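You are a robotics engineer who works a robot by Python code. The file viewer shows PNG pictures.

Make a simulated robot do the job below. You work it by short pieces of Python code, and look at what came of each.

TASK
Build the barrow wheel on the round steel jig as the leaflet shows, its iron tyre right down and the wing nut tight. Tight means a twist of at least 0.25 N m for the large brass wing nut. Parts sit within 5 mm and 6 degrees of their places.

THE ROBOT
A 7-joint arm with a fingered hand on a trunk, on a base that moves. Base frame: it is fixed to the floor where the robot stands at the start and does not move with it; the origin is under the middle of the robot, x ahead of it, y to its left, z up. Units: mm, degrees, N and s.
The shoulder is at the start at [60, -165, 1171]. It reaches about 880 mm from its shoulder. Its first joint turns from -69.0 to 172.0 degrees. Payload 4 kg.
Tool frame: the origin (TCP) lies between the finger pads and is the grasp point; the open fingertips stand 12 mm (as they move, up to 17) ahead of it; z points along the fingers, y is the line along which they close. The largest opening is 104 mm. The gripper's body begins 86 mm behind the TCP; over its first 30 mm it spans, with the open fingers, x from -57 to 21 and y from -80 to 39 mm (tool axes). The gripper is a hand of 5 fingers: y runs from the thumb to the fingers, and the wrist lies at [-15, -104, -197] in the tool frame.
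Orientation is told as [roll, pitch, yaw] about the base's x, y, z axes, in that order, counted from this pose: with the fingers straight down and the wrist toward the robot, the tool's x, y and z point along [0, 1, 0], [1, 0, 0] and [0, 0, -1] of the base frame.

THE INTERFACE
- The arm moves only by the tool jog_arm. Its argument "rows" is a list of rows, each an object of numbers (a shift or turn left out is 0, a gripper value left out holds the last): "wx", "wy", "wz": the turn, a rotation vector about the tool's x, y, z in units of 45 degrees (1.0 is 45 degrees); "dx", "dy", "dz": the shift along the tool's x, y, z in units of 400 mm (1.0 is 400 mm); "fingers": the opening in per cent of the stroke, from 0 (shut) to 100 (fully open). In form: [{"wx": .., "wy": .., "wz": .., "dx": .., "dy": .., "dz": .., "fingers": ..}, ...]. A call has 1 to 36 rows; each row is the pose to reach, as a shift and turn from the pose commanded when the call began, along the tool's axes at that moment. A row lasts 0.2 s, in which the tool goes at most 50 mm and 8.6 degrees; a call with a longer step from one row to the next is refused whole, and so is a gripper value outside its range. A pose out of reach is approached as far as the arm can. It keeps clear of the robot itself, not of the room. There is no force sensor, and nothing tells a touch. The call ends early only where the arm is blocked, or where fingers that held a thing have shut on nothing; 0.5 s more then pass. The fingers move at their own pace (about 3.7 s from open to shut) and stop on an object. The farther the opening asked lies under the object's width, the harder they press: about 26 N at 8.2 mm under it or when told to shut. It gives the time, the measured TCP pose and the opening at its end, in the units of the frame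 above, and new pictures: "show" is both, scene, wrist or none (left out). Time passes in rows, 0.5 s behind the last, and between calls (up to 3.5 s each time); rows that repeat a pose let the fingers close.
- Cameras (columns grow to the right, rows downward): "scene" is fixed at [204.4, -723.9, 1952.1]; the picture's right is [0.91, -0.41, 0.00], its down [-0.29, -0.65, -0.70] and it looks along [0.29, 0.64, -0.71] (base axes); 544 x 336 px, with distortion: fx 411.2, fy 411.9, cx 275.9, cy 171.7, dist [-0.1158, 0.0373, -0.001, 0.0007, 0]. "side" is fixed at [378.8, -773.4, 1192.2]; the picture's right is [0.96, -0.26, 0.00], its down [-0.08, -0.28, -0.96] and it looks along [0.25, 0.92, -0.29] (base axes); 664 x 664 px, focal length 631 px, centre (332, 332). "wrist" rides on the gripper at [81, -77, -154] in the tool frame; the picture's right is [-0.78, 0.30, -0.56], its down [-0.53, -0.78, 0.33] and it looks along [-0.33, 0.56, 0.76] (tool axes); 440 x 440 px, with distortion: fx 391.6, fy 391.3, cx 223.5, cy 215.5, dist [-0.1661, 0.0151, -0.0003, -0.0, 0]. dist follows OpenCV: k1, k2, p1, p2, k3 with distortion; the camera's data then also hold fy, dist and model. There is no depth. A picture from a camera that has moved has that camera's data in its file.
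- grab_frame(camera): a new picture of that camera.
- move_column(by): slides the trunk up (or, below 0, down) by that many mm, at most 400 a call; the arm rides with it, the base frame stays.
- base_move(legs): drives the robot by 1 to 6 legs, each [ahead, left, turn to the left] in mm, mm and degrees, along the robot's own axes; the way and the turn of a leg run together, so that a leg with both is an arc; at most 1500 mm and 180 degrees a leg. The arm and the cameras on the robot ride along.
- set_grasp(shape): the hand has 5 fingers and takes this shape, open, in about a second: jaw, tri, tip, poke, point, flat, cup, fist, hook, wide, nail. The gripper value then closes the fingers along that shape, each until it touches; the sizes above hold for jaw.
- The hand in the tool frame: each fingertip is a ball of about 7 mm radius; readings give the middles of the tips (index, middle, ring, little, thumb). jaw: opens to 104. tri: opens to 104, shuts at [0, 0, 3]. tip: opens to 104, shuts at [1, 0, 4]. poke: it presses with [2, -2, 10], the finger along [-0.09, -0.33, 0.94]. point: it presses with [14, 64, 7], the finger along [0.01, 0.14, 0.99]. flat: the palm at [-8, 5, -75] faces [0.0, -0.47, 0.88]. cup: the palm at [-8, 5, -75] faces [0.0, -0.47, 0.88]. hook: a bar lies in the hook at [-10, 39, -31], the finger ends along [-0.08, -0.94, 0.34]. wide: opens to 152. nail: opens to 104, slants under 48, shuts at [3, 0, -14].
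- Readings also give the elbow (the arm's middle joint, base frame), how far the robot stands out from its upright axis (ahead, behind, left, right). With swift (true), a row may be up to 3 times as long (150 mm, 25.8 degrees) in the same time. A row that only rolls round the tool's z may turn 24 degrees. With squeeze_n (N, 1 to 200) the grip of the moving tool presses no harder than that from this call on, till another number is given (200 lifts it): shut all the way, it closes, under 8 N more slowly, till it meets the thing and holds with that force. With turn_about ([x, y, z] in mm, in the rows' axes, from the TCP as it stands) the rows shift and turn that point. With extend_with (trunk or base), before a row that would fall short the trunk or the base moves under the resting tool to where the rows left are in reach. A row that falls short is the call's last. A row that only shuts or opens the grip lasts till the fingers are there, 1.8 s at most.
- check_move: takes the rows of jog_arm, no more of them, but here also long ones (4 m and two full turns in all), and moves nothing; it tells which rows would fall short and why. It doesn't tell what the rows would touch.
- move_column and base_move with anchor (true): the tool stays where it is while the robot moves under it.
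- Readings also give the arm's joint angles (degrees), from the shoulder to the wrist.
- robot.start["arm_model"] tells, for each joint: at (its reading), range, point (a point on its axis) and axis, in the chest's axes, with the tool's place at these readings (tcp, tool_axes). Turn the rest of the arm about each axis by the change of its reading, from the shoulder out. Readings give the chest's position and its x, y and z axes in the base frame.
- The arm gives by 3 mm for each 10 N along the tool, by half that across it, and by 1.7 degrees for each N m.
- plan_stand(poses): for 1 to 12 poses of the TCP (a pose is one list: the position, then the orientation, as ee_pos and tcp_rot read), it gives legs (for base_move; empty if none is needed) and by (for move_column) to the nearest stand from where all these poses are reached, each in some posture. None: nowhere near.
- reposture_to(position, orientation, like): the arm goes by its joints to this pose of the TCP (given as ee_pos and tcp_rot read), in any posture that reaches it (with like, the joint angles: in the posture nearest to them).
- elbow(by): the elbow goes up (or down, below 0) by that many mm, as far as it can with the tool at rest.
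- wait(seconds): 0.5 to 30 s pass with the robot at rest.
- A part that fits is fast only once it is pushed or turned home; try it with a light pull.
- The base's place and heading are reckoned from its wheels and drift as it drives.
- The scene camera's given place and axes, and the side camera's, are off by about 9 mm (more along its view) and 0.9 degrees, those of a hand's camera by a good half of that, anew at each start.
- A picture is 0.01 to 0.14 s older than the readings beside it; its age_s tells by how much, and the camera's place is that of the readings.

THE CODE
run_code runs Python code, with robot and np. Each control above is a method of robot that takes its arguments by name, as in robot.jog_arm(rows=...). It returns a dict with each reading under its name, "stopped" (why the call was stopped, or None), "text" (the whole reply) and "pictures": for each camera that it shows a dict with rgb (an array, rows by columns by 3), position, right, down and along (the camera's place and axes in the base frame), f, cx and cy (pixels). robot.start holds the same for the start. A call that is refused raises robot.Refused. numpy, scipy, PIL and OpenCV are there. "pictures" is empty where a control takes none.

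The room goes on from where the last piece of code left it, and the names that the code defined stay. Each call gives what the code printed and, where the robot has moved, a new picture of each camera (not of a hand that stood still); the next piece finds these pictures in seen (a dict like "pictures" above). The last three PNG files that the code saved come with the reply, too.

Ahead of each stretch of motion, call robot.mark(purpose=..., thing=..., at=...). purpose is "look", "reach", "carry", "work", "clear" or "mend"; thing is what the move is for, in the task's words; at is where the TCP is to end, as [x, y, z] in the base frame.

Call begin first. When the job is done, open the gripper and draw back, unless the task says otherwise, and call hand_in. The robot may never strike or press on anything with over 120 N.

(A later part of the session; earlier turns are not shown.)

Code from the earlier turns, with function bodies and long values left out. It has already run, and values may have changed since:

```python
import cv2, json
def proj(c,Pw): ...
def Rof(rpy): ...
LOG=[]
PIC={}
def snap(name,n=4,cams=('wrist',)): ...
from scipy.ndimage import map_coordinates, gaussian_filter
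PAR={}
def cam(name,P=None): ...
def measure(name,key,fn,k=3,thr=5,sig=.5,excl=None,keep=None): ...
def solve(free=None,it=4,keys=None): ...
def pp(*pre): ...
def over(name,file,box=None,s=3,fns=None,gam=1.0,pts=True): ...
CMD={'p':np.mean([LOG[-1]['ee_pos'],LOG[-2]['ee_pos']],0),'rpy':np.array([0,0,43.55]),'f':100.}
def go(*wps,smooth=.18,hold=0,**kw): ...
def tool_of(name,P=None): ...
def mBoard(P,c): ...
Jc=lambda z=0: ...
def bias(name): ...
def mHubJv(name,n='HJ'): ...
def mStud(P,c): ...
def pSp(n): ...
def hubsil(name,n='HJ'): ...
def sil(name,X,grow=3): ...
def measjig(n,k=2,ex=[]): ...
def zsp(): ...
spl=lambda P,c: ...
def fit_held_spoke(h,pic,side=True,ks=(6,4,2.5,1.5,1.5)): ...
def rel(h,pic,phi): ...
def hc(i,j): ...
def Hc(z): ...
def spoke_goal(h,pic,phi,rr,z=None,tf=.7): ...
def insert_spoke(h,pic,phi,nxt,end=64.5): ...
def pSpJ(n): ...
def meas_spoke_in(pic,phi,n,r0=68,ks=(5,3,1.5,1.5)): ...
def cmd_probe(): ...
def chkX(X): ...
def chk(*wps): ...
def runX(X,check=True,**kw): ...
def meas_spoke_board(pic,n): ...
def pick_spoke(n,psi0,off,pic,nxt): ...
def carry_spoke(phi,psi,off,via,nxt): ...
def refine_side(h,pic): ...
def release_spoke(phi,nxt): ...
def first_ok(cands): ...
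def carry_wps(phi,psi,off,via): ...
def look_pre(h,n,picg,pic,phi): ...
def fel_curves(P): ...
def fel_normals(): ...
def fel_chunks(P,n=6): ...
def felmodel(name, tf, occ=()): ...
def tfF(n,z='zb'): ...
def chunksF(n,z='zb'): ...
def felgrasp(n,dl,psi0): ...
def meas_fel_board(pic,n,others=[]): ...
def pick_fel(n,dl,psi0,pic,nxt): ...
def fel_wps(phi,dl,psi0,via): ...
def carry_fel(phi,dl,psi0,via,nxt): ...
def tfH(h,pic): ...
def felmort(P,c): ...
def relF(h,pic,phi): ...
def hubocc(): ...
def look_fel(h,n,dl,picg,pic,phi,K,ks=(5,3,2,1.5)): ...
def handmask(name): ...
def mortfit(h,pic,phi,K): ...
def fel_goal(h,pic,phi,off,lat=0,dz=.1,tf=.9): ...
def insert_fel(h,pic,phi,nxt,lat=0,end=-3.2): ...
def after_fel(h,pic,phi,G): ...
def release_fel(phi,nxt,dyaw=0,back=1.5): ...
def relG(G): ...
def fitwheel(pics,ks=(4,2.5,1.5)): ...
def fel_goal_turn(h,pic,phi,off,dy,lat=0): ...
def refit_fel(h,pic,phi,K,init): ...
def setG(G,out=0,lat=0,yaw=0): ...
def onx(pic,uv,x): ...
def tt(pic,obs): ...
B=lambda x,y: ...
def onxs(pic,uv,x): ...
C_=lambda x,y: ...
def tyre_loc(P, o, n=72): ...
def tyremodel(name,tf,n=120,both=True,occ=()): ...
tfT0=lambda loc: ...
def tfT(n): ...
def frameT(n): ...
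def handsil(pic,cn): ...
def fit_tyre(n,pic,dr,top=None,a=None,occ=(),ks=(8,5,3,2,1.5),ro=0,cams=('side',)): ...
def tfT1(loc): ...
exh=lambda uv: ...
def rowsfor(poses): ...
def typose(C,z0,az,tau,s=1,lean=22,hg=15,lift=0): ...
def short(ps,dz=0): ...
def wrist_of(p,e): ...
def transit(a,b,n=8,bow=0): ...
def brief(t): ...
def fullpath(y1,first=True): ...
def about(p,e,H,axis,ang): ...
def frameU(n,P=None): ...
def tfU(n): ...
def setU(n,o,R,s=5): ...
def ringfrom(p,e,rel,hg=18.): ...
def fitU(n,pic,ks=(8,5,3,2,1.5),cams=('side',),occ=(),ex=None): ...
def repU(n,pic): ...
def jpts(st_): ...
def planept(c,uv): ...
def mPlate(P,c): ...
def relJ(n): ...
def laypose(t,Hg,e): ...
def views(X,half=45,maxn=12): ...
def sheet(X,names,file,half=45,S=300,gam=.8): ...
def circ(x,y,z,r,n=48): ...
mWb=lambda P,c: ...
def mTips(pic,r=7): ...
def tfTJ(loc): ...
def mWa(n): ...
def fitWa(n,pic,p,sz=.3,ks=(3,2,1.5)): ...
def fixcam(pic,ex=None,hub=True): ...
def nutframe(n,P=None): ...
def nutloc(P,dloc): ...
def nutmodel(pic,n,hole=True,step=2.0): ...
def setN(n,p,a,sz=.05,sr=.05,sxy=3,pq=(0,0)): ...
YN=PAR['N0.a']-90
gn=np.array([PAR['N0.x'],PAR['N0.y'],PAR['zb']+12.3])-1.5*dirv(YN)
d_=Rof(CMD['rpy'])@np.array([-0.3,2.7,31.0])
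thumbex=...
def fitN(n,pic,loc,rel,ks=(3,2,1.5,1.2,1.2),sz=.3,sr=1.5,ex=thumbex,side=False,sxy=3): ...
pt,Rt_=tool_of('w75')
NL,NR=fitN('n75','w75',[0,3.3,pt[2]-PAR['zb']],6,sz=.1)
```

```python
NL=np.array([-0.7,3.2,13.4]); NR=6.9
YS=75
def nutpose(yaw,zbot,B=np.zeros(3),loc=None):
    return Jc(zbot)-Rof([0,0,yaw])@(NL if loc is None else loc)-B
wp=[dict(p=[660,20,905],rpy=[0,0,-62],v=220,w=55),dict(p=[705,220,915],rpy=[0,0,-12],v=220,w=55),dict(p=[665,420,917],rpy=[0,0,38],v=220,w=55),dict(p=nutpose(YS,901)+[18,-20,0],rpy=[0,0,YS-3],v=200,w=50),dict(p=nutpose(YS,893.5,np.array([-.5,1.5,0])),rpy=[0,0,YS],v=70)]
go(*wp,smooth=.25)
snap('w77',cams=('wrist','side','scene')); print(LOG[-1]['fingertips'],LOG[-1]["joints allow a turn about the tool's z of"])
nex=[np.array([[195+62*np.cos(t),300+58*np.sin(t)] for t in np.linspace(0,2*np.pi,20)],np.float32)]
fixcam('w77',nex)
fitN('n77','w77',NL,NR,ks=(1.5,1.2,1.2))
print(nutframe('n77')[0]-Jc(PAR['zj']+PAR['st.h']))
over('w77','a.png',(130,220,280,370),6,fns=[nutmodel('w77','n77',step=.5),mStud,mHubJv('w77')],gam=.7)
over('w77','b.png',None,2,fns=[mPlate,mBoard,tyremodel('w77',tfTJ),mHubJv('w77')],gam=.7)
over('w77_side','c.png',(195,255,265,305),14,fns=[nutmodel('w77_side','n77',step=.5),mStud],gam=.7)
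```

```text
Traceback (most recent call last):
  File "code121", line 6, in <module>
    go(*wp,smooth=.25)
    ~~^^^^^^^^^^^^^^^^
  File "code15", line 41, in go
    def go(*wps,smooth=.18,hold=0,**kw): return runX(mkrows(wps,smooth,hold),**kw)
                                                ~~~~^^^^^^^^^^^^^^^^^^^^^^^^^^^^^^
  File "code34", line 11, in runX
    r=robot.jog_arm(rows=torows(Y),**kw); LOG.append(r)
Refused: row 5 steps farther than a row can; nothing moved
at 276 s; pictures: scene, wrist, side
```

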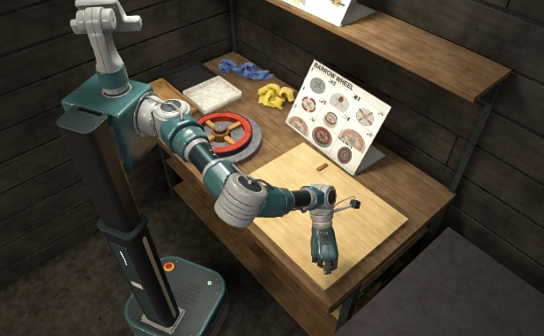

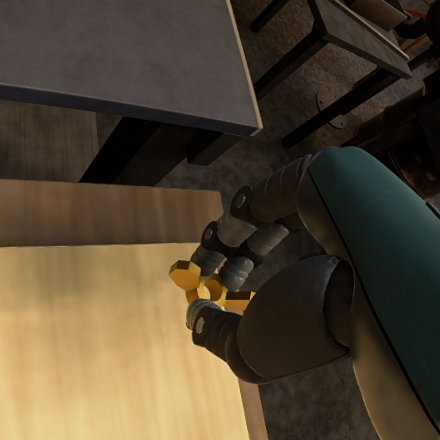

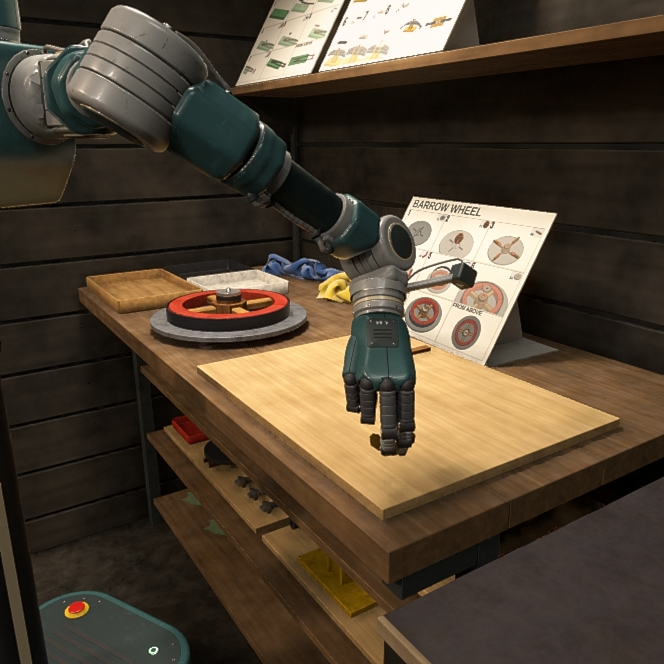

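```python
for w_ in wp: w_['w']=41
go(*wp,smooth=.25)
snap('w77',cams=('wrist','side','scene')); print(LOG[-1]['fingertips'],LOG[-1]["joints allow a turn about the tool's z of"])
nex=[np.array([[195+62*np.cos(t),300+58*np.sin(t)] for t in np.linspace(0,2*np.pi,20)],np.float32)]
fixcam('w77',nex)
fitN('n77','w77',NL,NR,ks=(1.5,1.2,1.2))
print(nutframe('n77')[0]-Jc(PAR['zj']+PAR['st.h']))
over('w77','a.png',(130,220,280,370),6,fns=[nutmodel('w77','n77',step=.5),mStud,mHubJv('w77')],gam=.7)
over('w77','b.png',None,2,fns=[mPlate,mBoard,tyremodel('w77',tfTJ),mHubJv('w77')],gam=.7)
over('w77_side','c.png',(195,255,265,305),14,fns=[nutmodel('w77_side','n77',step=.5),mStud],gam=.7)
```

```text
t 283.1 cmd [525.74 576.74 906.9    0.     0.    75.     0.  ] err [0.36 0.76 0.4 ] [ 0.   0.1 -0.2] w 13.9 q [86.1, 46.2, -113.4, 118.4, -141.3, 46.3, -115.7]
[[8.1, 12.4, 4.5], [-8.8, 14.3, 2.5], [-24.8, -3.9, -65.1], [-37.3, -5.2, -70.9], [0.5, -12.3, 1.7]] [330.0, -30.0]
bias (array([-0.02, -0.32,  0.46]), array([ 0.05,  0.14, -0.02]))
n77 pos [527.23 578.97 893.95] ang 170.3 tilt [0.1 0.9] in tool [-0.81  2.89 13.41] top in tool [-0.78  3.03  2.41] rel 5.3
[ 0.49 -2.18  8.23]
at 283 s; pictures: scene, wrist, side, a.png, b.png, c.png
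```

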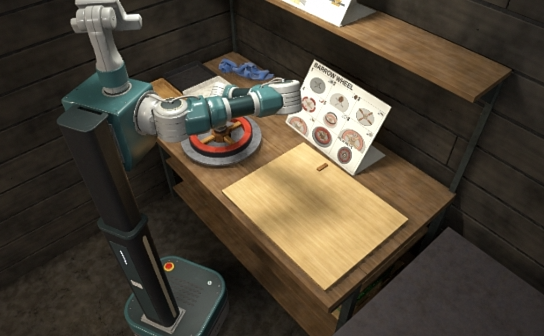

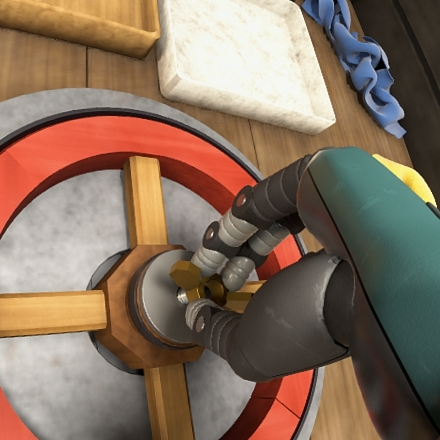

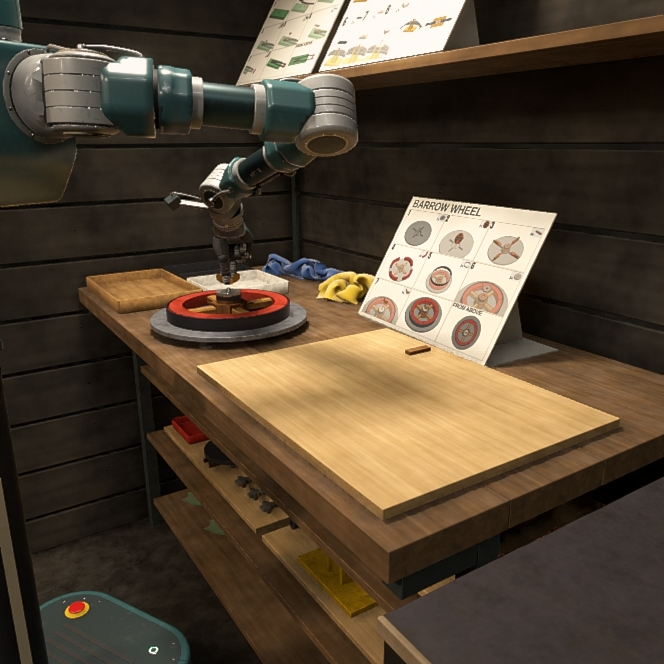

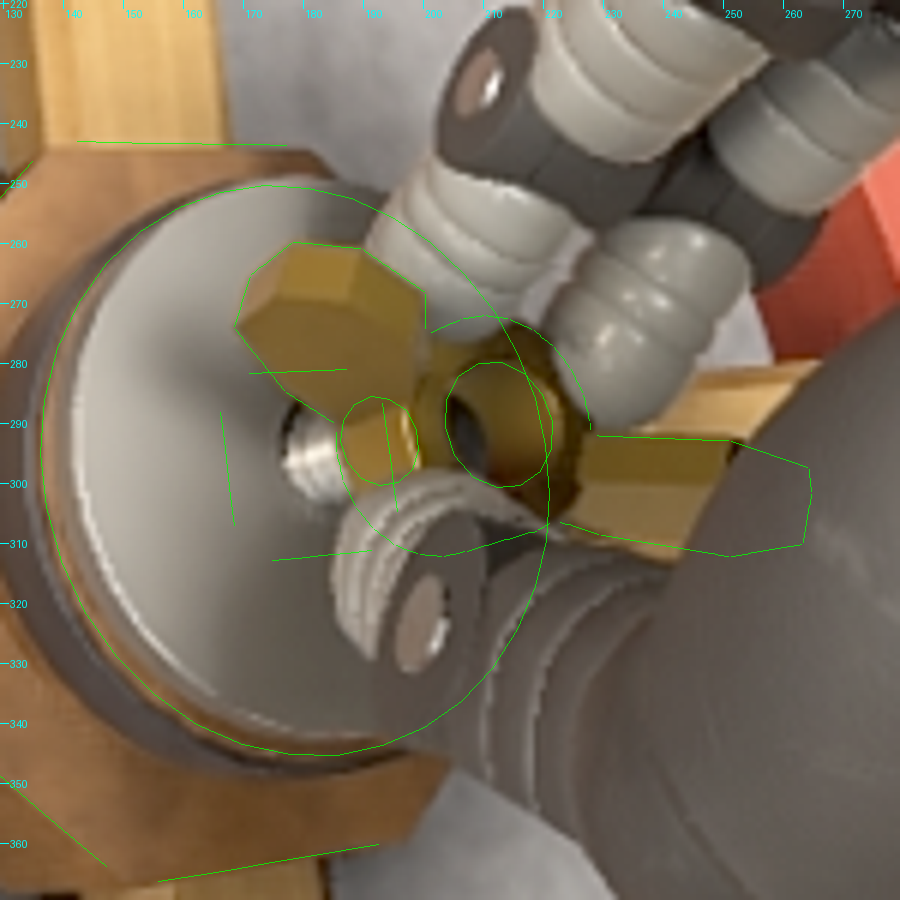

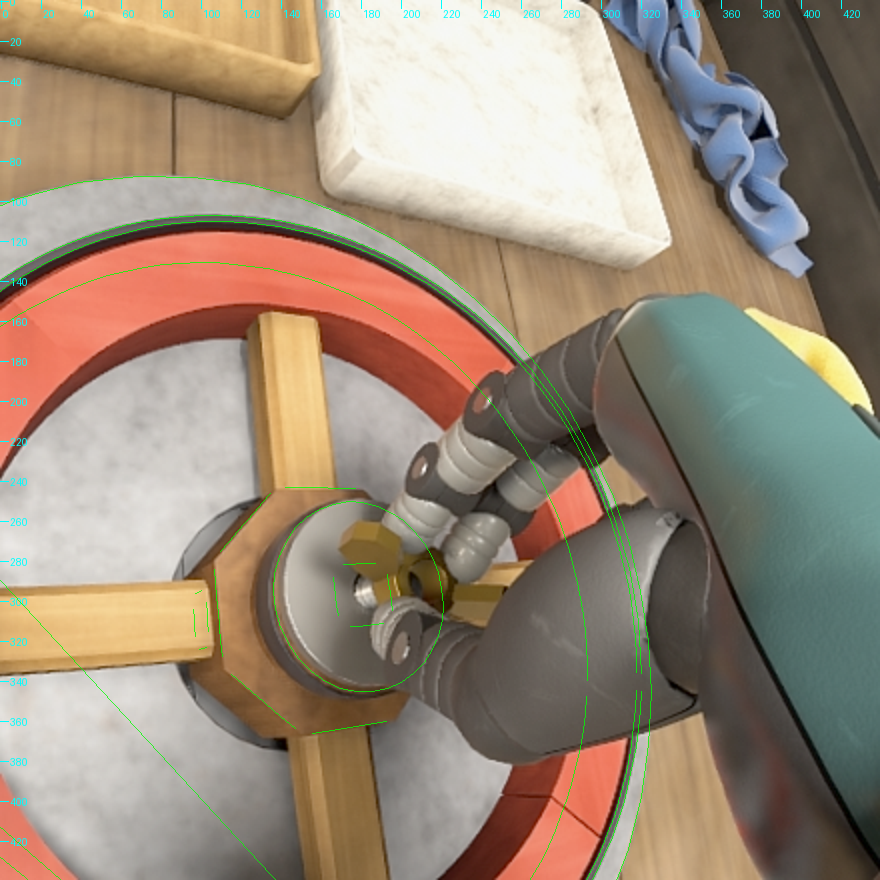

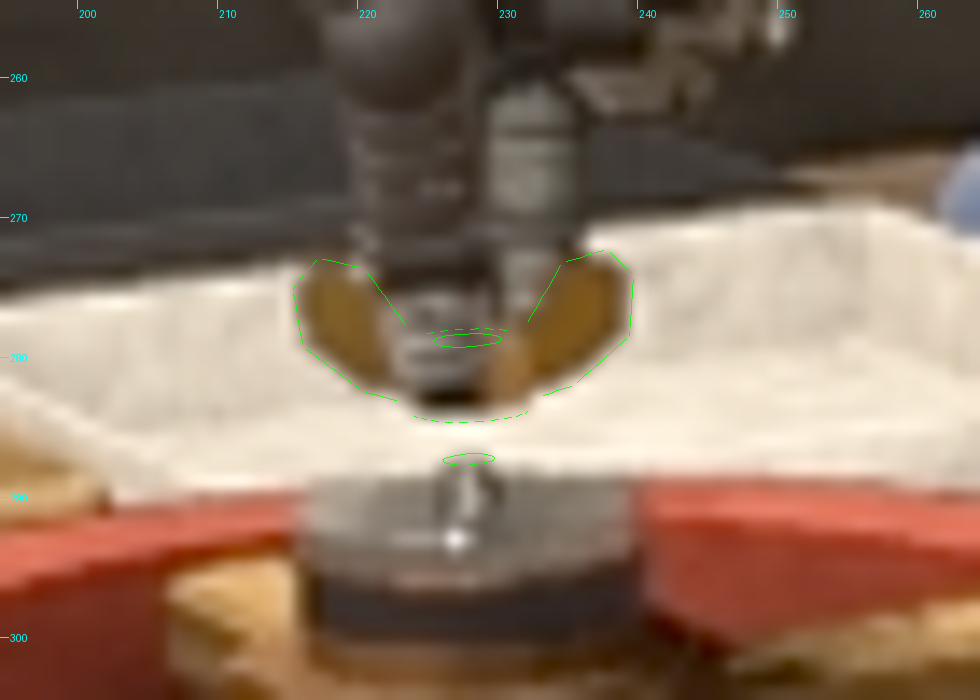

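```python
ZT=PAR['zj']+PAR['st.h']; NL=np.array([-0.75,3.0,13.4]); NR=5.8
NH=[]
def looknut(pic,loc=None,rel=None,sz=.5,ks=(2,1.5,1.2,1.2),side=False):
    snap(pic,cams=('wrist','side')); print(np.array(LOG[-1]['fingertips'])[[0,1,4]].tolist(),LOG[-1]["joints allow a turn about the tool's z of"])
    fixcam(pic,nex); n='n'+pic[1:]
    l,r_=fitN(n,pic,NL if loc is None else loc,NR if rel is None else rel,ks=ks,sz=sz,side=side)
    print('nut - stud tip',nutframe(n)[0]-Jc(ZT)); NH.append((pic,CMD['rpy'][2],*bias(pic)[0],*bias(pic)[1],*l,r_,PAR[n+'.z']))
    over(pic,'a.png',(130,220,280,370),6,fns=[nutmodel(pic,n,step=.5),mStud],gam=.7)
    over(pic+'_side','c.png',(195,260,265,310),14,fns=[nutmodel(pic+'_side',n,step=.5,hole=False)],gam=.7)
go(dict(d=[-0.4,2.1,-5],v=15),dict(d=[0,0,-6.2],v=10))
looknut('w78')
```

```text
t 285.1 cmd [525.34 578.84 895.7    0.     0.    75.     0.  ] err [0.26 0.46 2.  ] [-0.1  0.  -0.1] w 14.6 q [84.4, 45.6, -113.3, 117.2, -143.1, 45.7, -115.1]
[[8.1, 12.4, 4.5], [-8.8, 14.3, 2.5], [0.5, -12.3, 1.7]] [330.0, -30.0]
bias (array([-0.33, -0.12,  0.75]), array([-0.05,  0.05, -0.23]))
n78 pos [527.2  582.22 883.06] ang 172.5 tilt [0.2 1.4] in tool [-1.18  3.97 13.39] top in tool [-1.12  4.22  2.39] rel 7.7
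nut - stud tip [ 0.45  1.08 -2.65]
at 285 s; pictures: scene, wrist, side, a.png, c.png
```

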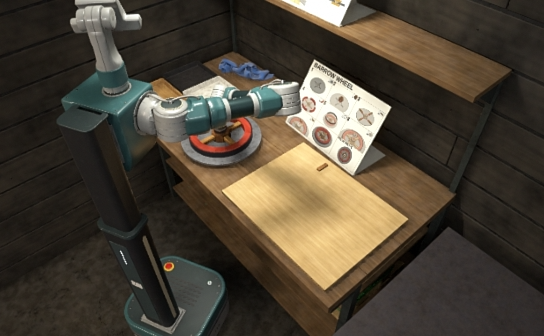

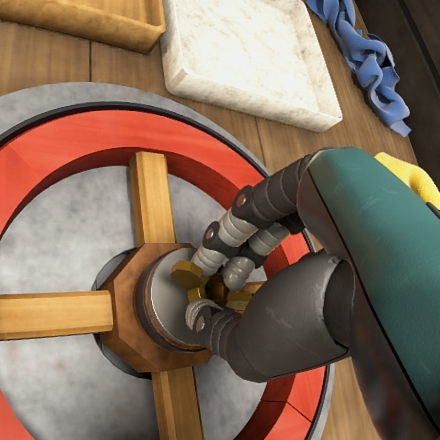

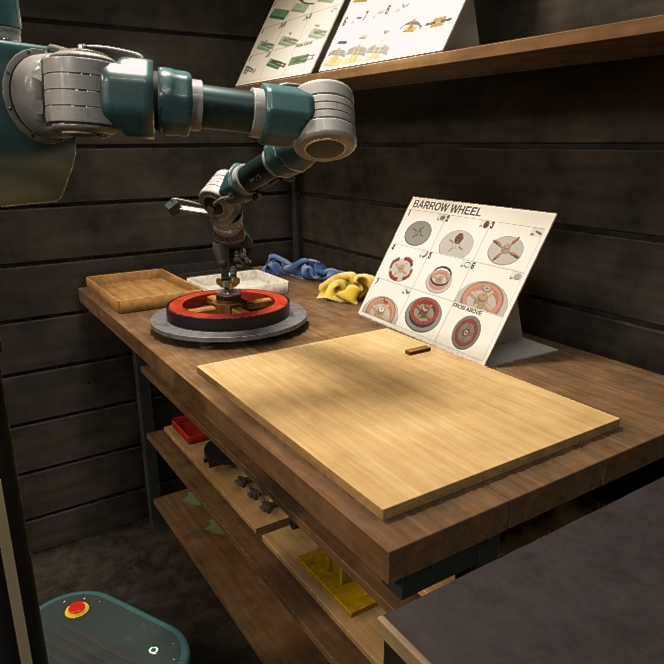

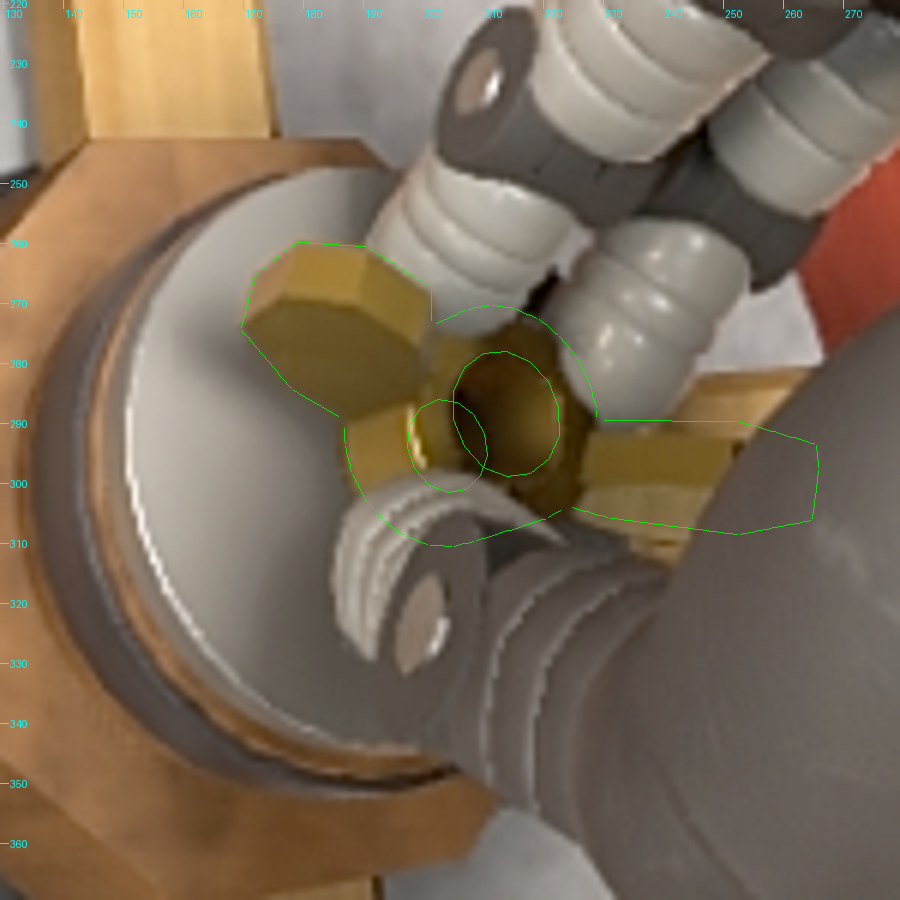

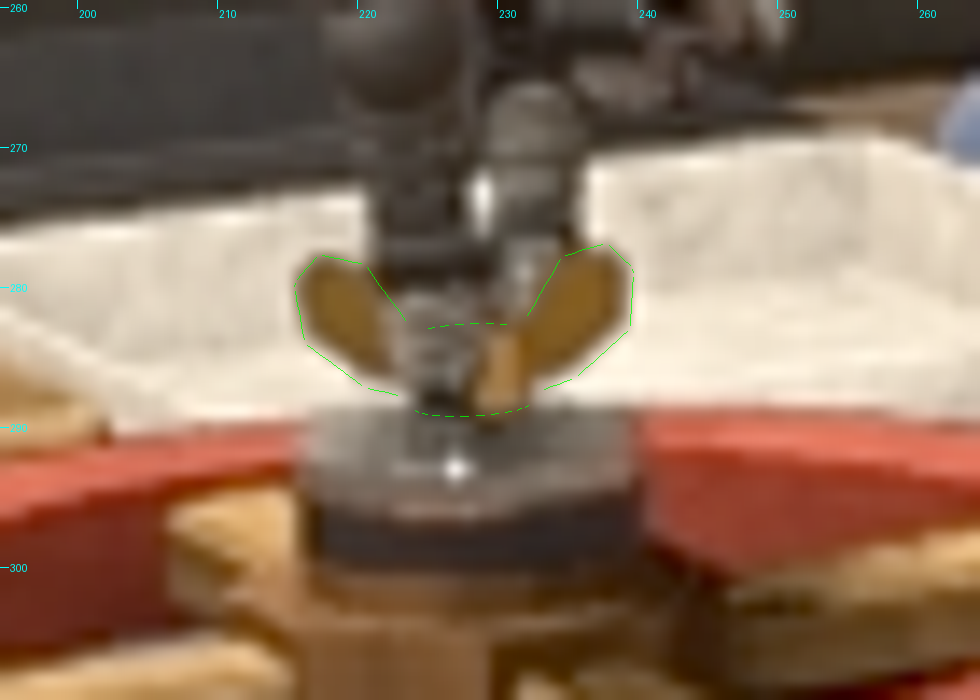

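```python
BT={75:(-0.2,-0.25),-35:(-0.5,2.0),-105:(-0.5,1.8),-285:(-0.2,-0.25)}
def Bof(y):
    ks=sorted(BT); return np.array([np.interp(y,ks,[BT[k][0] for k in ks]),np.interp(y,ks,[BT[k][1] for k in ks]),0])
def turn(y1,dz,w=41,**kw):
    y0=CMD['rpy'][2]; z0=CMD['p'][2]; n=max(2,int(abs(y1-y0)/15)); wp=[]
    off=CMD['p']-nutpose(y0,0,Bof(y0)); off[2]=0
    for t in np.linspace(0,1,n+1)[1:]:
        y=y0+(y1-y0)*t; p=nutpose(y,0,Bof(y))+off*max(0,1-abs(y-y0)/30); p[2]=z0+dz*t; wp.append(dict(p=p,rpy=[0,0,y],w=w))
    return go(*wp,**kw)
robot.mark(purpose='work',thing='wing nut',at=list(map(float,Jc(892))))
turn(-105,-1.3)
looknut('w79')
```

```text
t 290.4 cmd [ 528.75  582.05  894.4     0.      0.   -105.      0.  ] err [-0.55 -0.85  2.3 ] [ 0.1 -0.3  0. ] w 15.0 q [81.7, 13.5, -105.7, 70.2, -75.8, 104.5, 25.9]
[[8.0, 11.9, 3.3], [-8.5, 12.7, 2.6], [0.5, -12.3, 1.7]] [140.0, -200.0]
bias (array([-0.49,  2.27,  1.14]), array([ 0.12, -0.37,  0.  ]))
n79 pos [526.4  580.49 882.19] ang -8.4 tilt [ 0.3 -0. ] in tool [-0.83  4.09 13.38] top in tool [-0.75  4.15  2.38] rel 6.6
nut - stud tip [-0.34 -0.65 -3.53]
at 290 s; pictures: scene, wrist, side, a.png, c.png
```

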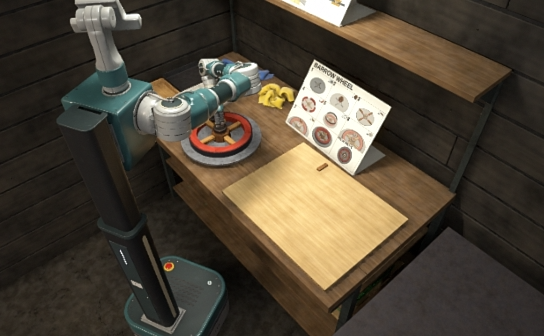

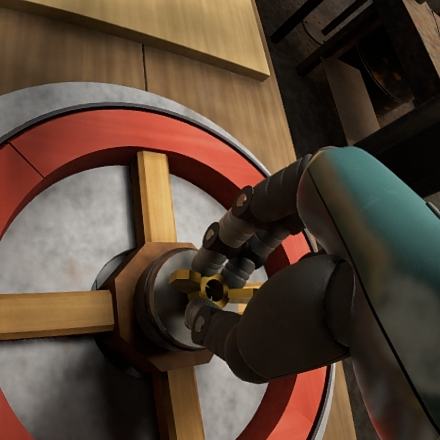

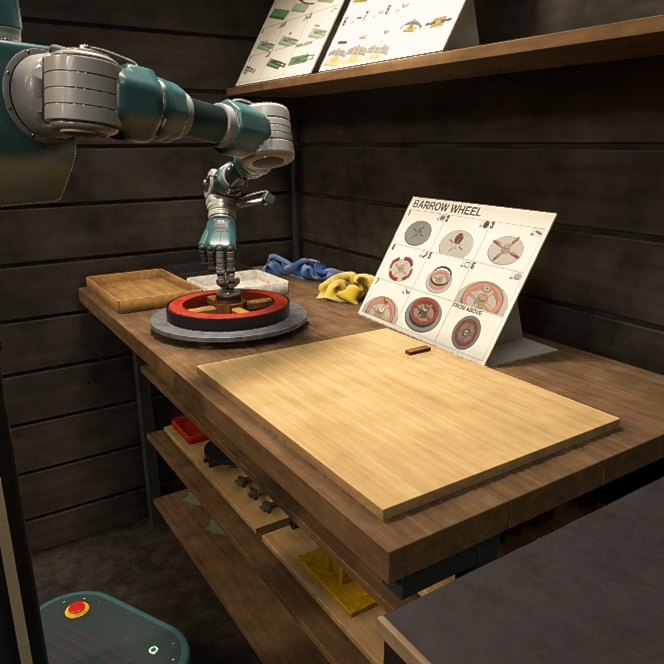

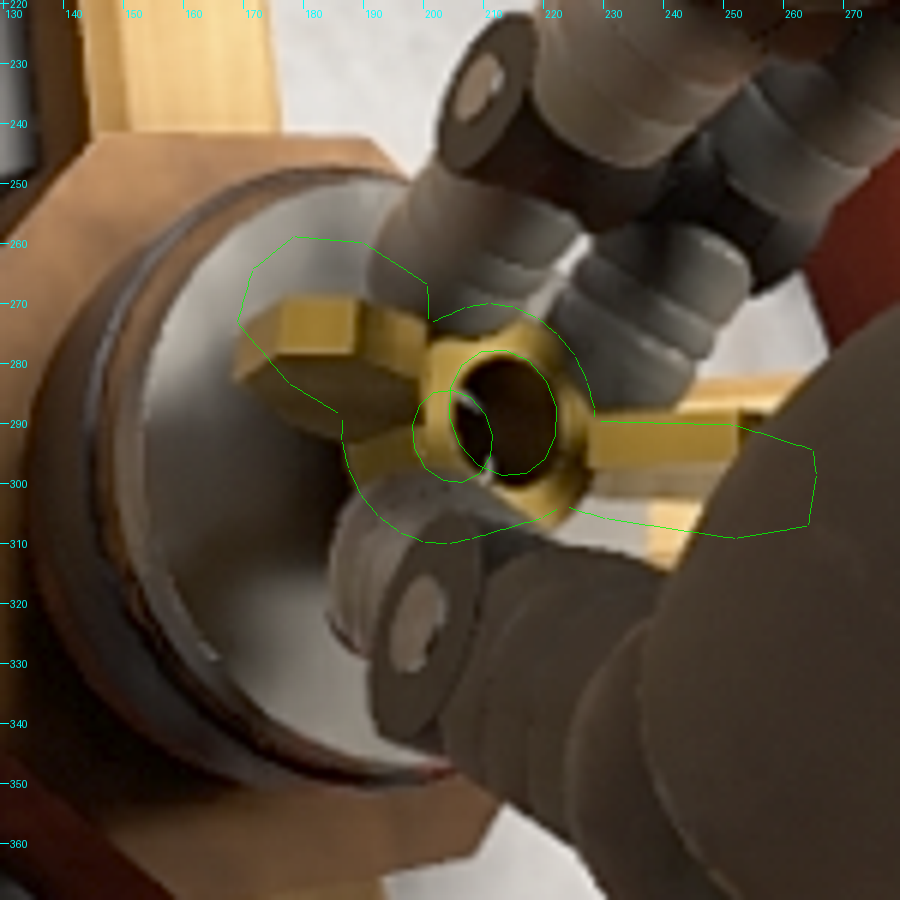

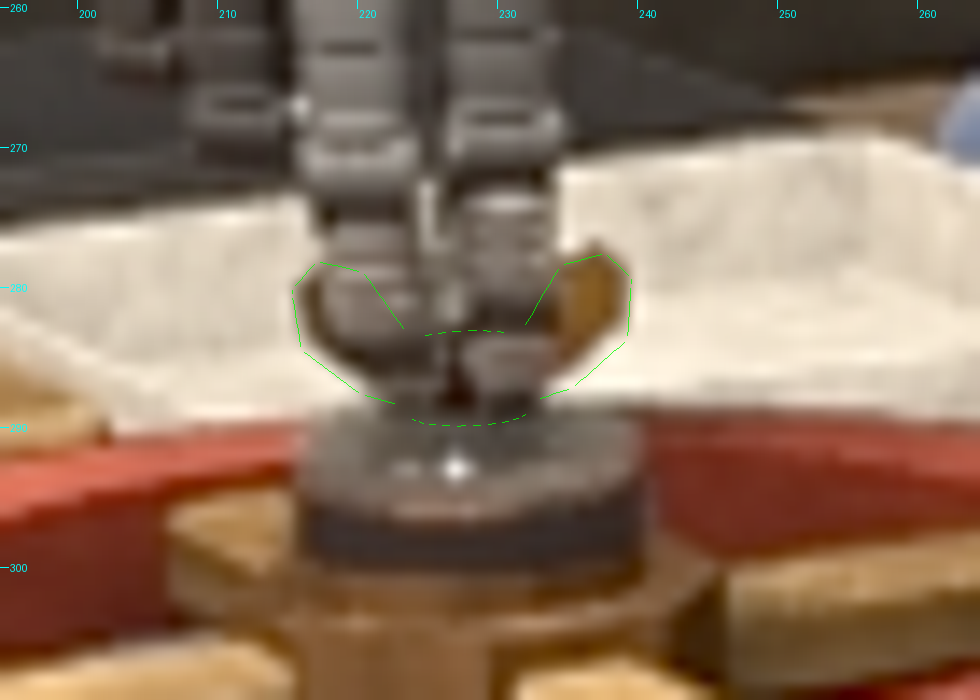

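```python
def nutmodel2(pic,n,step=1.2):
    # silhouettes plus the visible inner edges of both wings, and the hole
    c=cam(pic); o,R=nutframe(n); cl=R.T@(c['position']-o); dl_=np.arctan2(cl[1],cl[0]); V_=nutloc(PAR,dl_)
    Q=[proj(c,v@R.T+o).astype(np.float32) for v in V_]; Hs=[cv2.convexHull(q) for q in Q]; E=[]
    dist=[np.linalg.norm((v.mean(0)-cl)[:2]) for v in V_]
    for j in range(2):
        v=V_[j]; cen=v.mean(0); fs=[]
        for i in range(7):
            e=v[(i+1)%7]-v[i]; nn=np.array([e[2],0,-e[0]]); nn/=np.linalg.norm(nn); nn*=np.sign(nn@(v[i]-cen)); d=cl-v[i]; fs.append(nn@d/np.linalg.norm(d))
        sv=[(cl-v[0])[1]>0,(cl-v[7])[1]<0]; cand=[]
        for i in range(6):
            for s in (0,1):
                if sv[s] and fs[i]>0:
                    if fs[i]>.35: cand.append((7*s+i,7*s+i+1))
                elif sv[s] or fs[i]>0: cand.append((7*s+i,7*s+i+1))
            if i>0 and ((fs[i]>0)!=(fs[i-1]>0) or min(fs[i],fs[i-1])>.3): cand.append((i,7+i))
        for a_,b_ in cand:
            L=np.linalg.norm(Q[j][a_]-Q[j][b_]); m=max(2,int(L/step)); ts=(np.arange(m)+.5)/m; ts=ts[(ts*L>1)&((1-ts)*L>1)]
            ts=[t for t in ts if all(cv2.pointPolygonTest(Hs[k],tuple(map(float,Q[j][a_]*(1-t)+Q[j][b_]*t)),True)<-.7 for k in range(3) if k!=j and (k==2 or dist[k]<dist[j]))]
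            if len(ts)>=2: E.append((j,a_,b_,np.array(ts)[:,None]))
    def fn(P,c_):
        o,R=nutframe(n,P); V_=nutloc(P,dl_); out=[(V_[j][a_]*(1-ts)+V_[j][b_]*ts)@R.T+o for j,a_,b_,ts in E]
        out.append(circ(0,0,P['nu.h'],P['nu.i'],24)@R.T+o)
        return out
    return fn
def edgescore(pic,fn,G,ex):
    c=cam(pic); s=0
    for X in fn(PAR,c):
        q=proj(c,X); t=np.gradient(q,axis=0); t/=np.linalg.norm(t,axis=1)[:,None]+1e-9
        ok=np.array([all(cv2.pointPolygonTest(e_,tuple(map(float,p_)),False)<0 for e_ in (ex or [])) for p_ in q])
        g=np.sqrt(sum((map_coordinates(gx,[q[:,1],q[:,0]],order=1)*t[:,1]-map_coordinates(gy,[q[:,1],q[:,0]],order=1)*t[:,0])**2 for gx,gy in G))
        s+=np.sum(np.sqrt(g[ok]))
    return s
def fitOn(pic,a0,da=20,z0=882,ex=thumbex,sxy=.35,sr=.5):
    n='n'+pic[1:]; im=np.sqrt(PIC[pic]['rgb']/255.)*255
    G=[(gaussian_filter(im[...,k],.7,order=(0,1)),gaussian_filter(im[...,k],.7,order=(1,0))) for k in range(3)]
    best=[]
    for a_ in np.arange(a0-da,a0+da+.1,2):
        setN(n,Jc(z0),a_); fn=nutmodel2(pic,n)
        for z_ in np.arange(max(877,z0-3),z0+3.1,.75):
            PAR[n+'.z']=z_; best.append((edgescore(pic,fn,G,ex),a_,z_))
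    _,a_,z_=max(best); setN(n,Jc(z_),a_,sz=2,sr=sr,sxy=sxy)
    for k in (1.5,1.2,1.2): measure(pic,n,nutmodel2(pic,n),k=k,thr=5,excl=ex); solve([n+'.'])
    o,R=nutframe(n); pt,Rt=tool_of(pic); yaw=np.degrees(np.arctan2(Rt[1,0],Rt[0,0]))
    print(n,'off axis',(o-Jc(0))[:2],'z %.2f ang %.1f'%(o[2],PAR[n+'.a']),'tilt',np.round([PAR[n+'.p'],PAR[n+'.q']],1),'in tool',Rt.T@(o-pt),'rel %.1f'%((PAR[n+'.a']-yaw+90)%180-90)); return n
for pic,a0 in (('w78',171),('w79',-2)):
    n=fitOn(pic,a0)
    over(pic,{'w78':'a.png','w79':'b.png'}[pic],(150,240,270,330),8,fns=[nutmodel2(pic,n,.5),mStud],gam=.6)
```

```text
n78 off axis [-0.16  0.32] z 883.90 ang 170.3 tilt [ 0.  -0.1] in tool [-0.79  3.08 12.55] rel 5.5
n79 off axis [-0.17  0.17] z 882.78 ang 1.1 tilt [-0.3 -0. ] in tool [-0.88  3.25 12.78] rel 16.1
at 290 s; pictures: a.png, b.png
```

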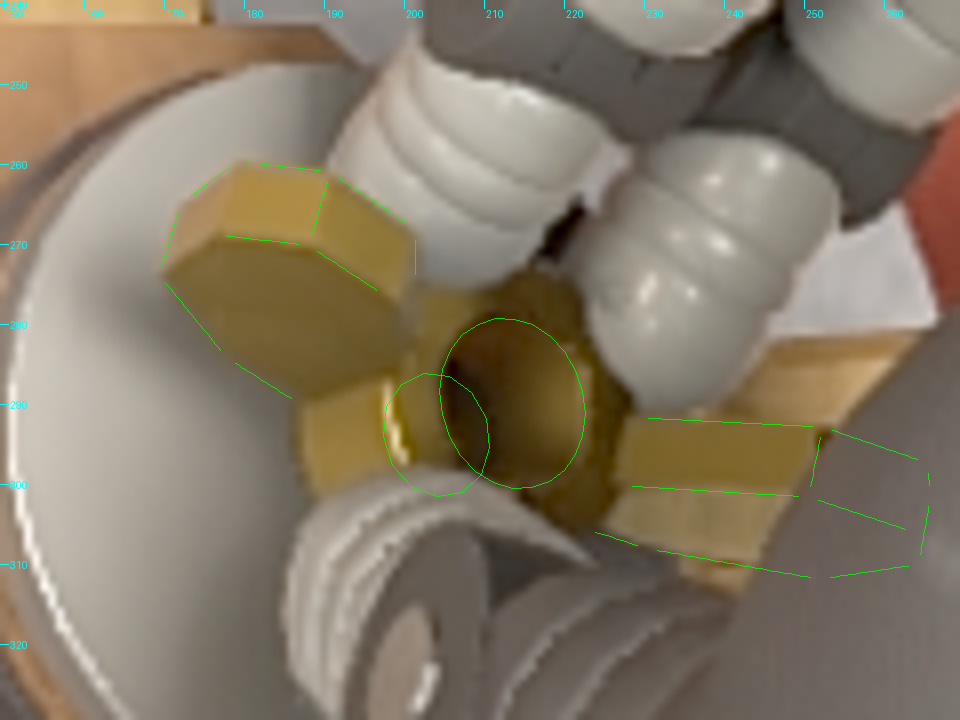

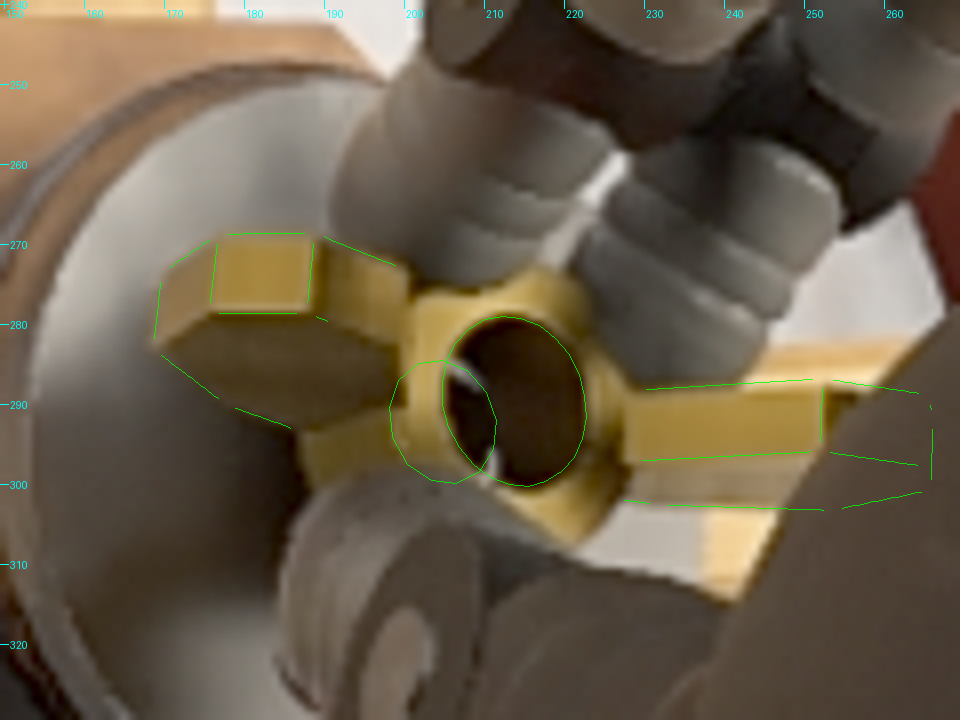

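```python
NL=np.array([-0.85,3.2,12.8]); BT[-105]=(-0.5,2.1); BT[-200]=(-0.3,1.0)
def looknut(pic,a0,da=20,z0=882,ex=thumbex):
    snap(pic,cams=('wrist','side')); print(np.array(LOG[-1]['fingertips'])[[0,1,4]].tolist(),LOG[-1]["joints allow a turn about the tool's z of"])
    fixcam(pic,nex); n=fitOn(pic,a0,da,z0,ex)
    over(pic,'a.png',(130,220,280,370),6,fns=[nutmodel2(pic,n,step=.5),mStud],gam=.6)
    over(pic+'_side','c.png',(195,260,265,310),14,fns=[nutmodel(pic+'_side',n,step=.5,hole=False)],gam=.7)
turn(-238,-1.0)
looknut('w80',-238+90+16,z0=882)
```

```text
t 294.6 cmd [ 527.97  577.54  893.4     0.      0.   -238.      0.  ] err [-0.77  1.16  2.1 ] [ 0.3 -0.2  0.1] w 15.2 q [82.1, 46.4, -107.2, 102.0, -79.3, 35.5, 145.9]
[[8.0, 11.9, 3.3], [-9.1, 14.1, 3.7], [0.8, -12.1, 2.1]] [10.0, -330.0]
bias (array([ 0.32, -0.05,  1.27]), array([ 0.41, -0.11,  0.28]))
n80 off axis [0.27 0.04] z 882.82 ang -128.0 tilt [-0.4  0.1] in tool [-0.98  3.78 11.85] rel 19.7
at 295 s; pictures: scene, wrist, side, a.png, c.png
```

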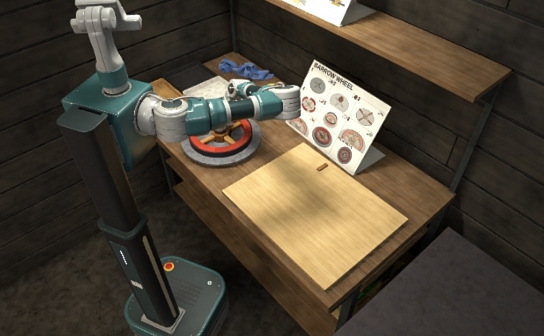

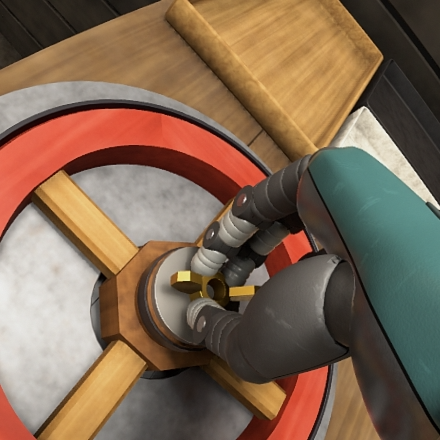

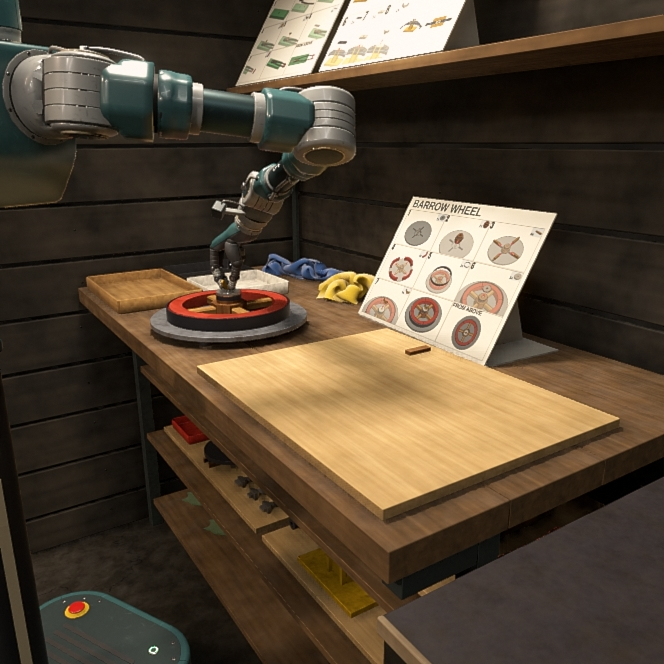

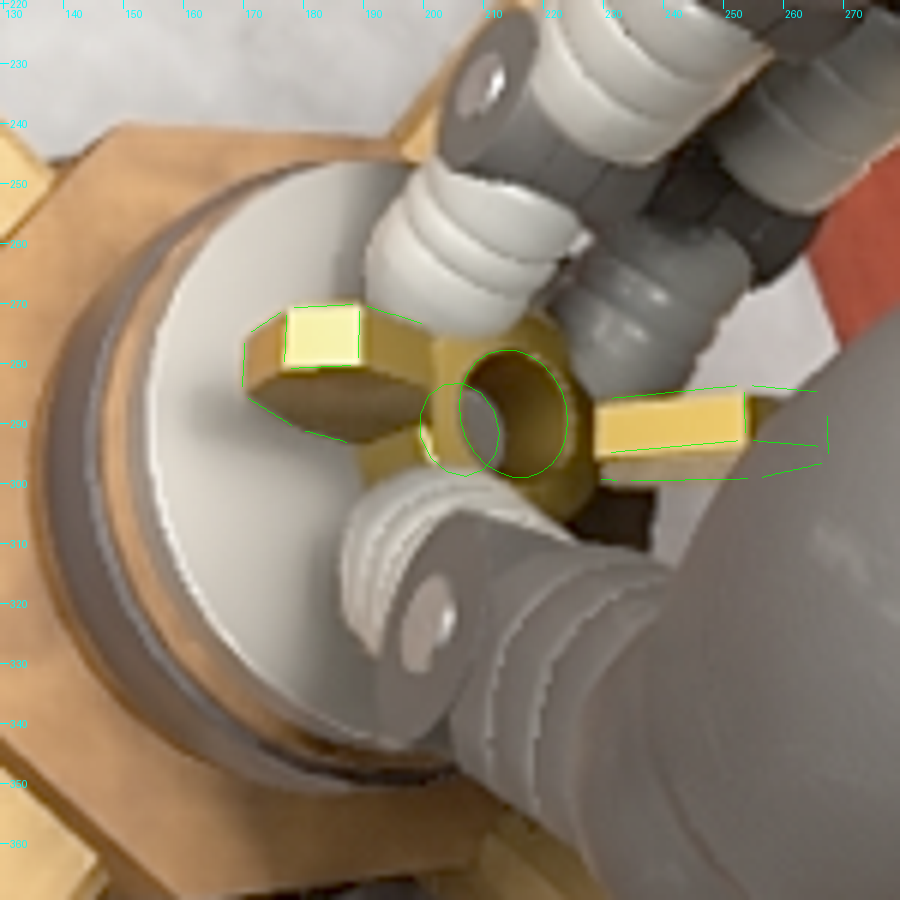

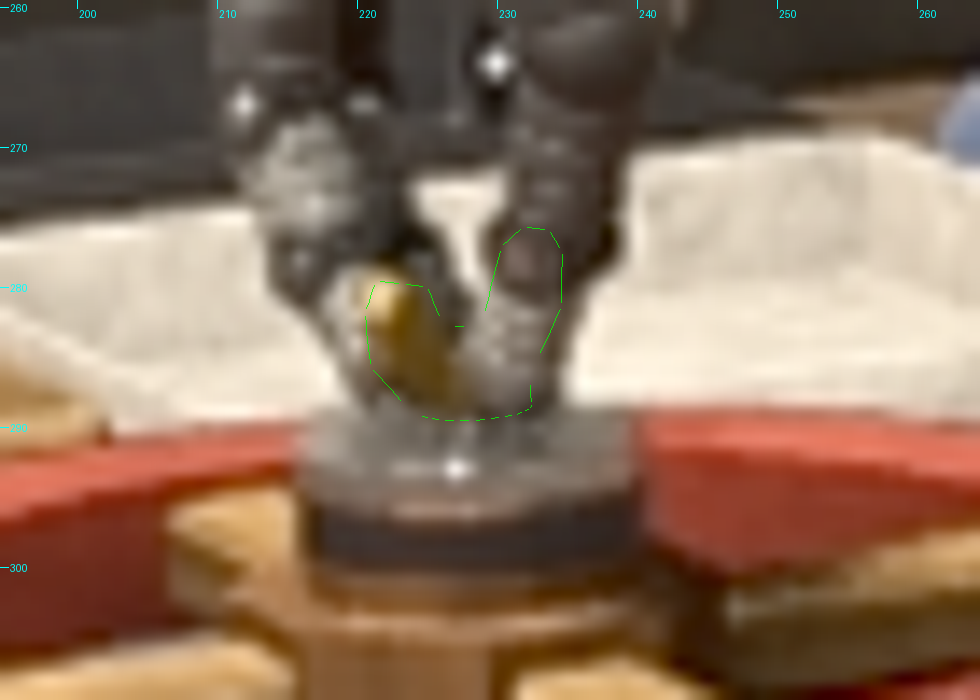

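```python
go(dict(d=[0,0,5.5],v=10))
looknut('w81',-128,da=8,z0=884)
```

```text
t 296.5 cmd [ 527.97  577.54  898.9     0.      0.   -238.      0.  ] err [-0.47  0.66 -1.9 ] [0.2 0.2 0.4] w 13.7 q [82.4, 46.6, -107.2, 102.3, -79.4, 35.9, 146.0]
[[7.4, 12.9, 4.1], [-8.6, 13.6, 3.9], [1.3, -10.9, 1.6]] [10.0, -330.0]
bias (array([ 0.66,  0.  , -2.81]), array([0.19, 0.18, 0.33]))
n81 off axis [-0.25  0.14] z 883.27 ang -128.4 tilt [-0.2 -0.2] in tool [-0.24  4.35 12.8 ] rel 19.3
at 296 s; pictures: scene, wrist, side, a.png, c.png
```

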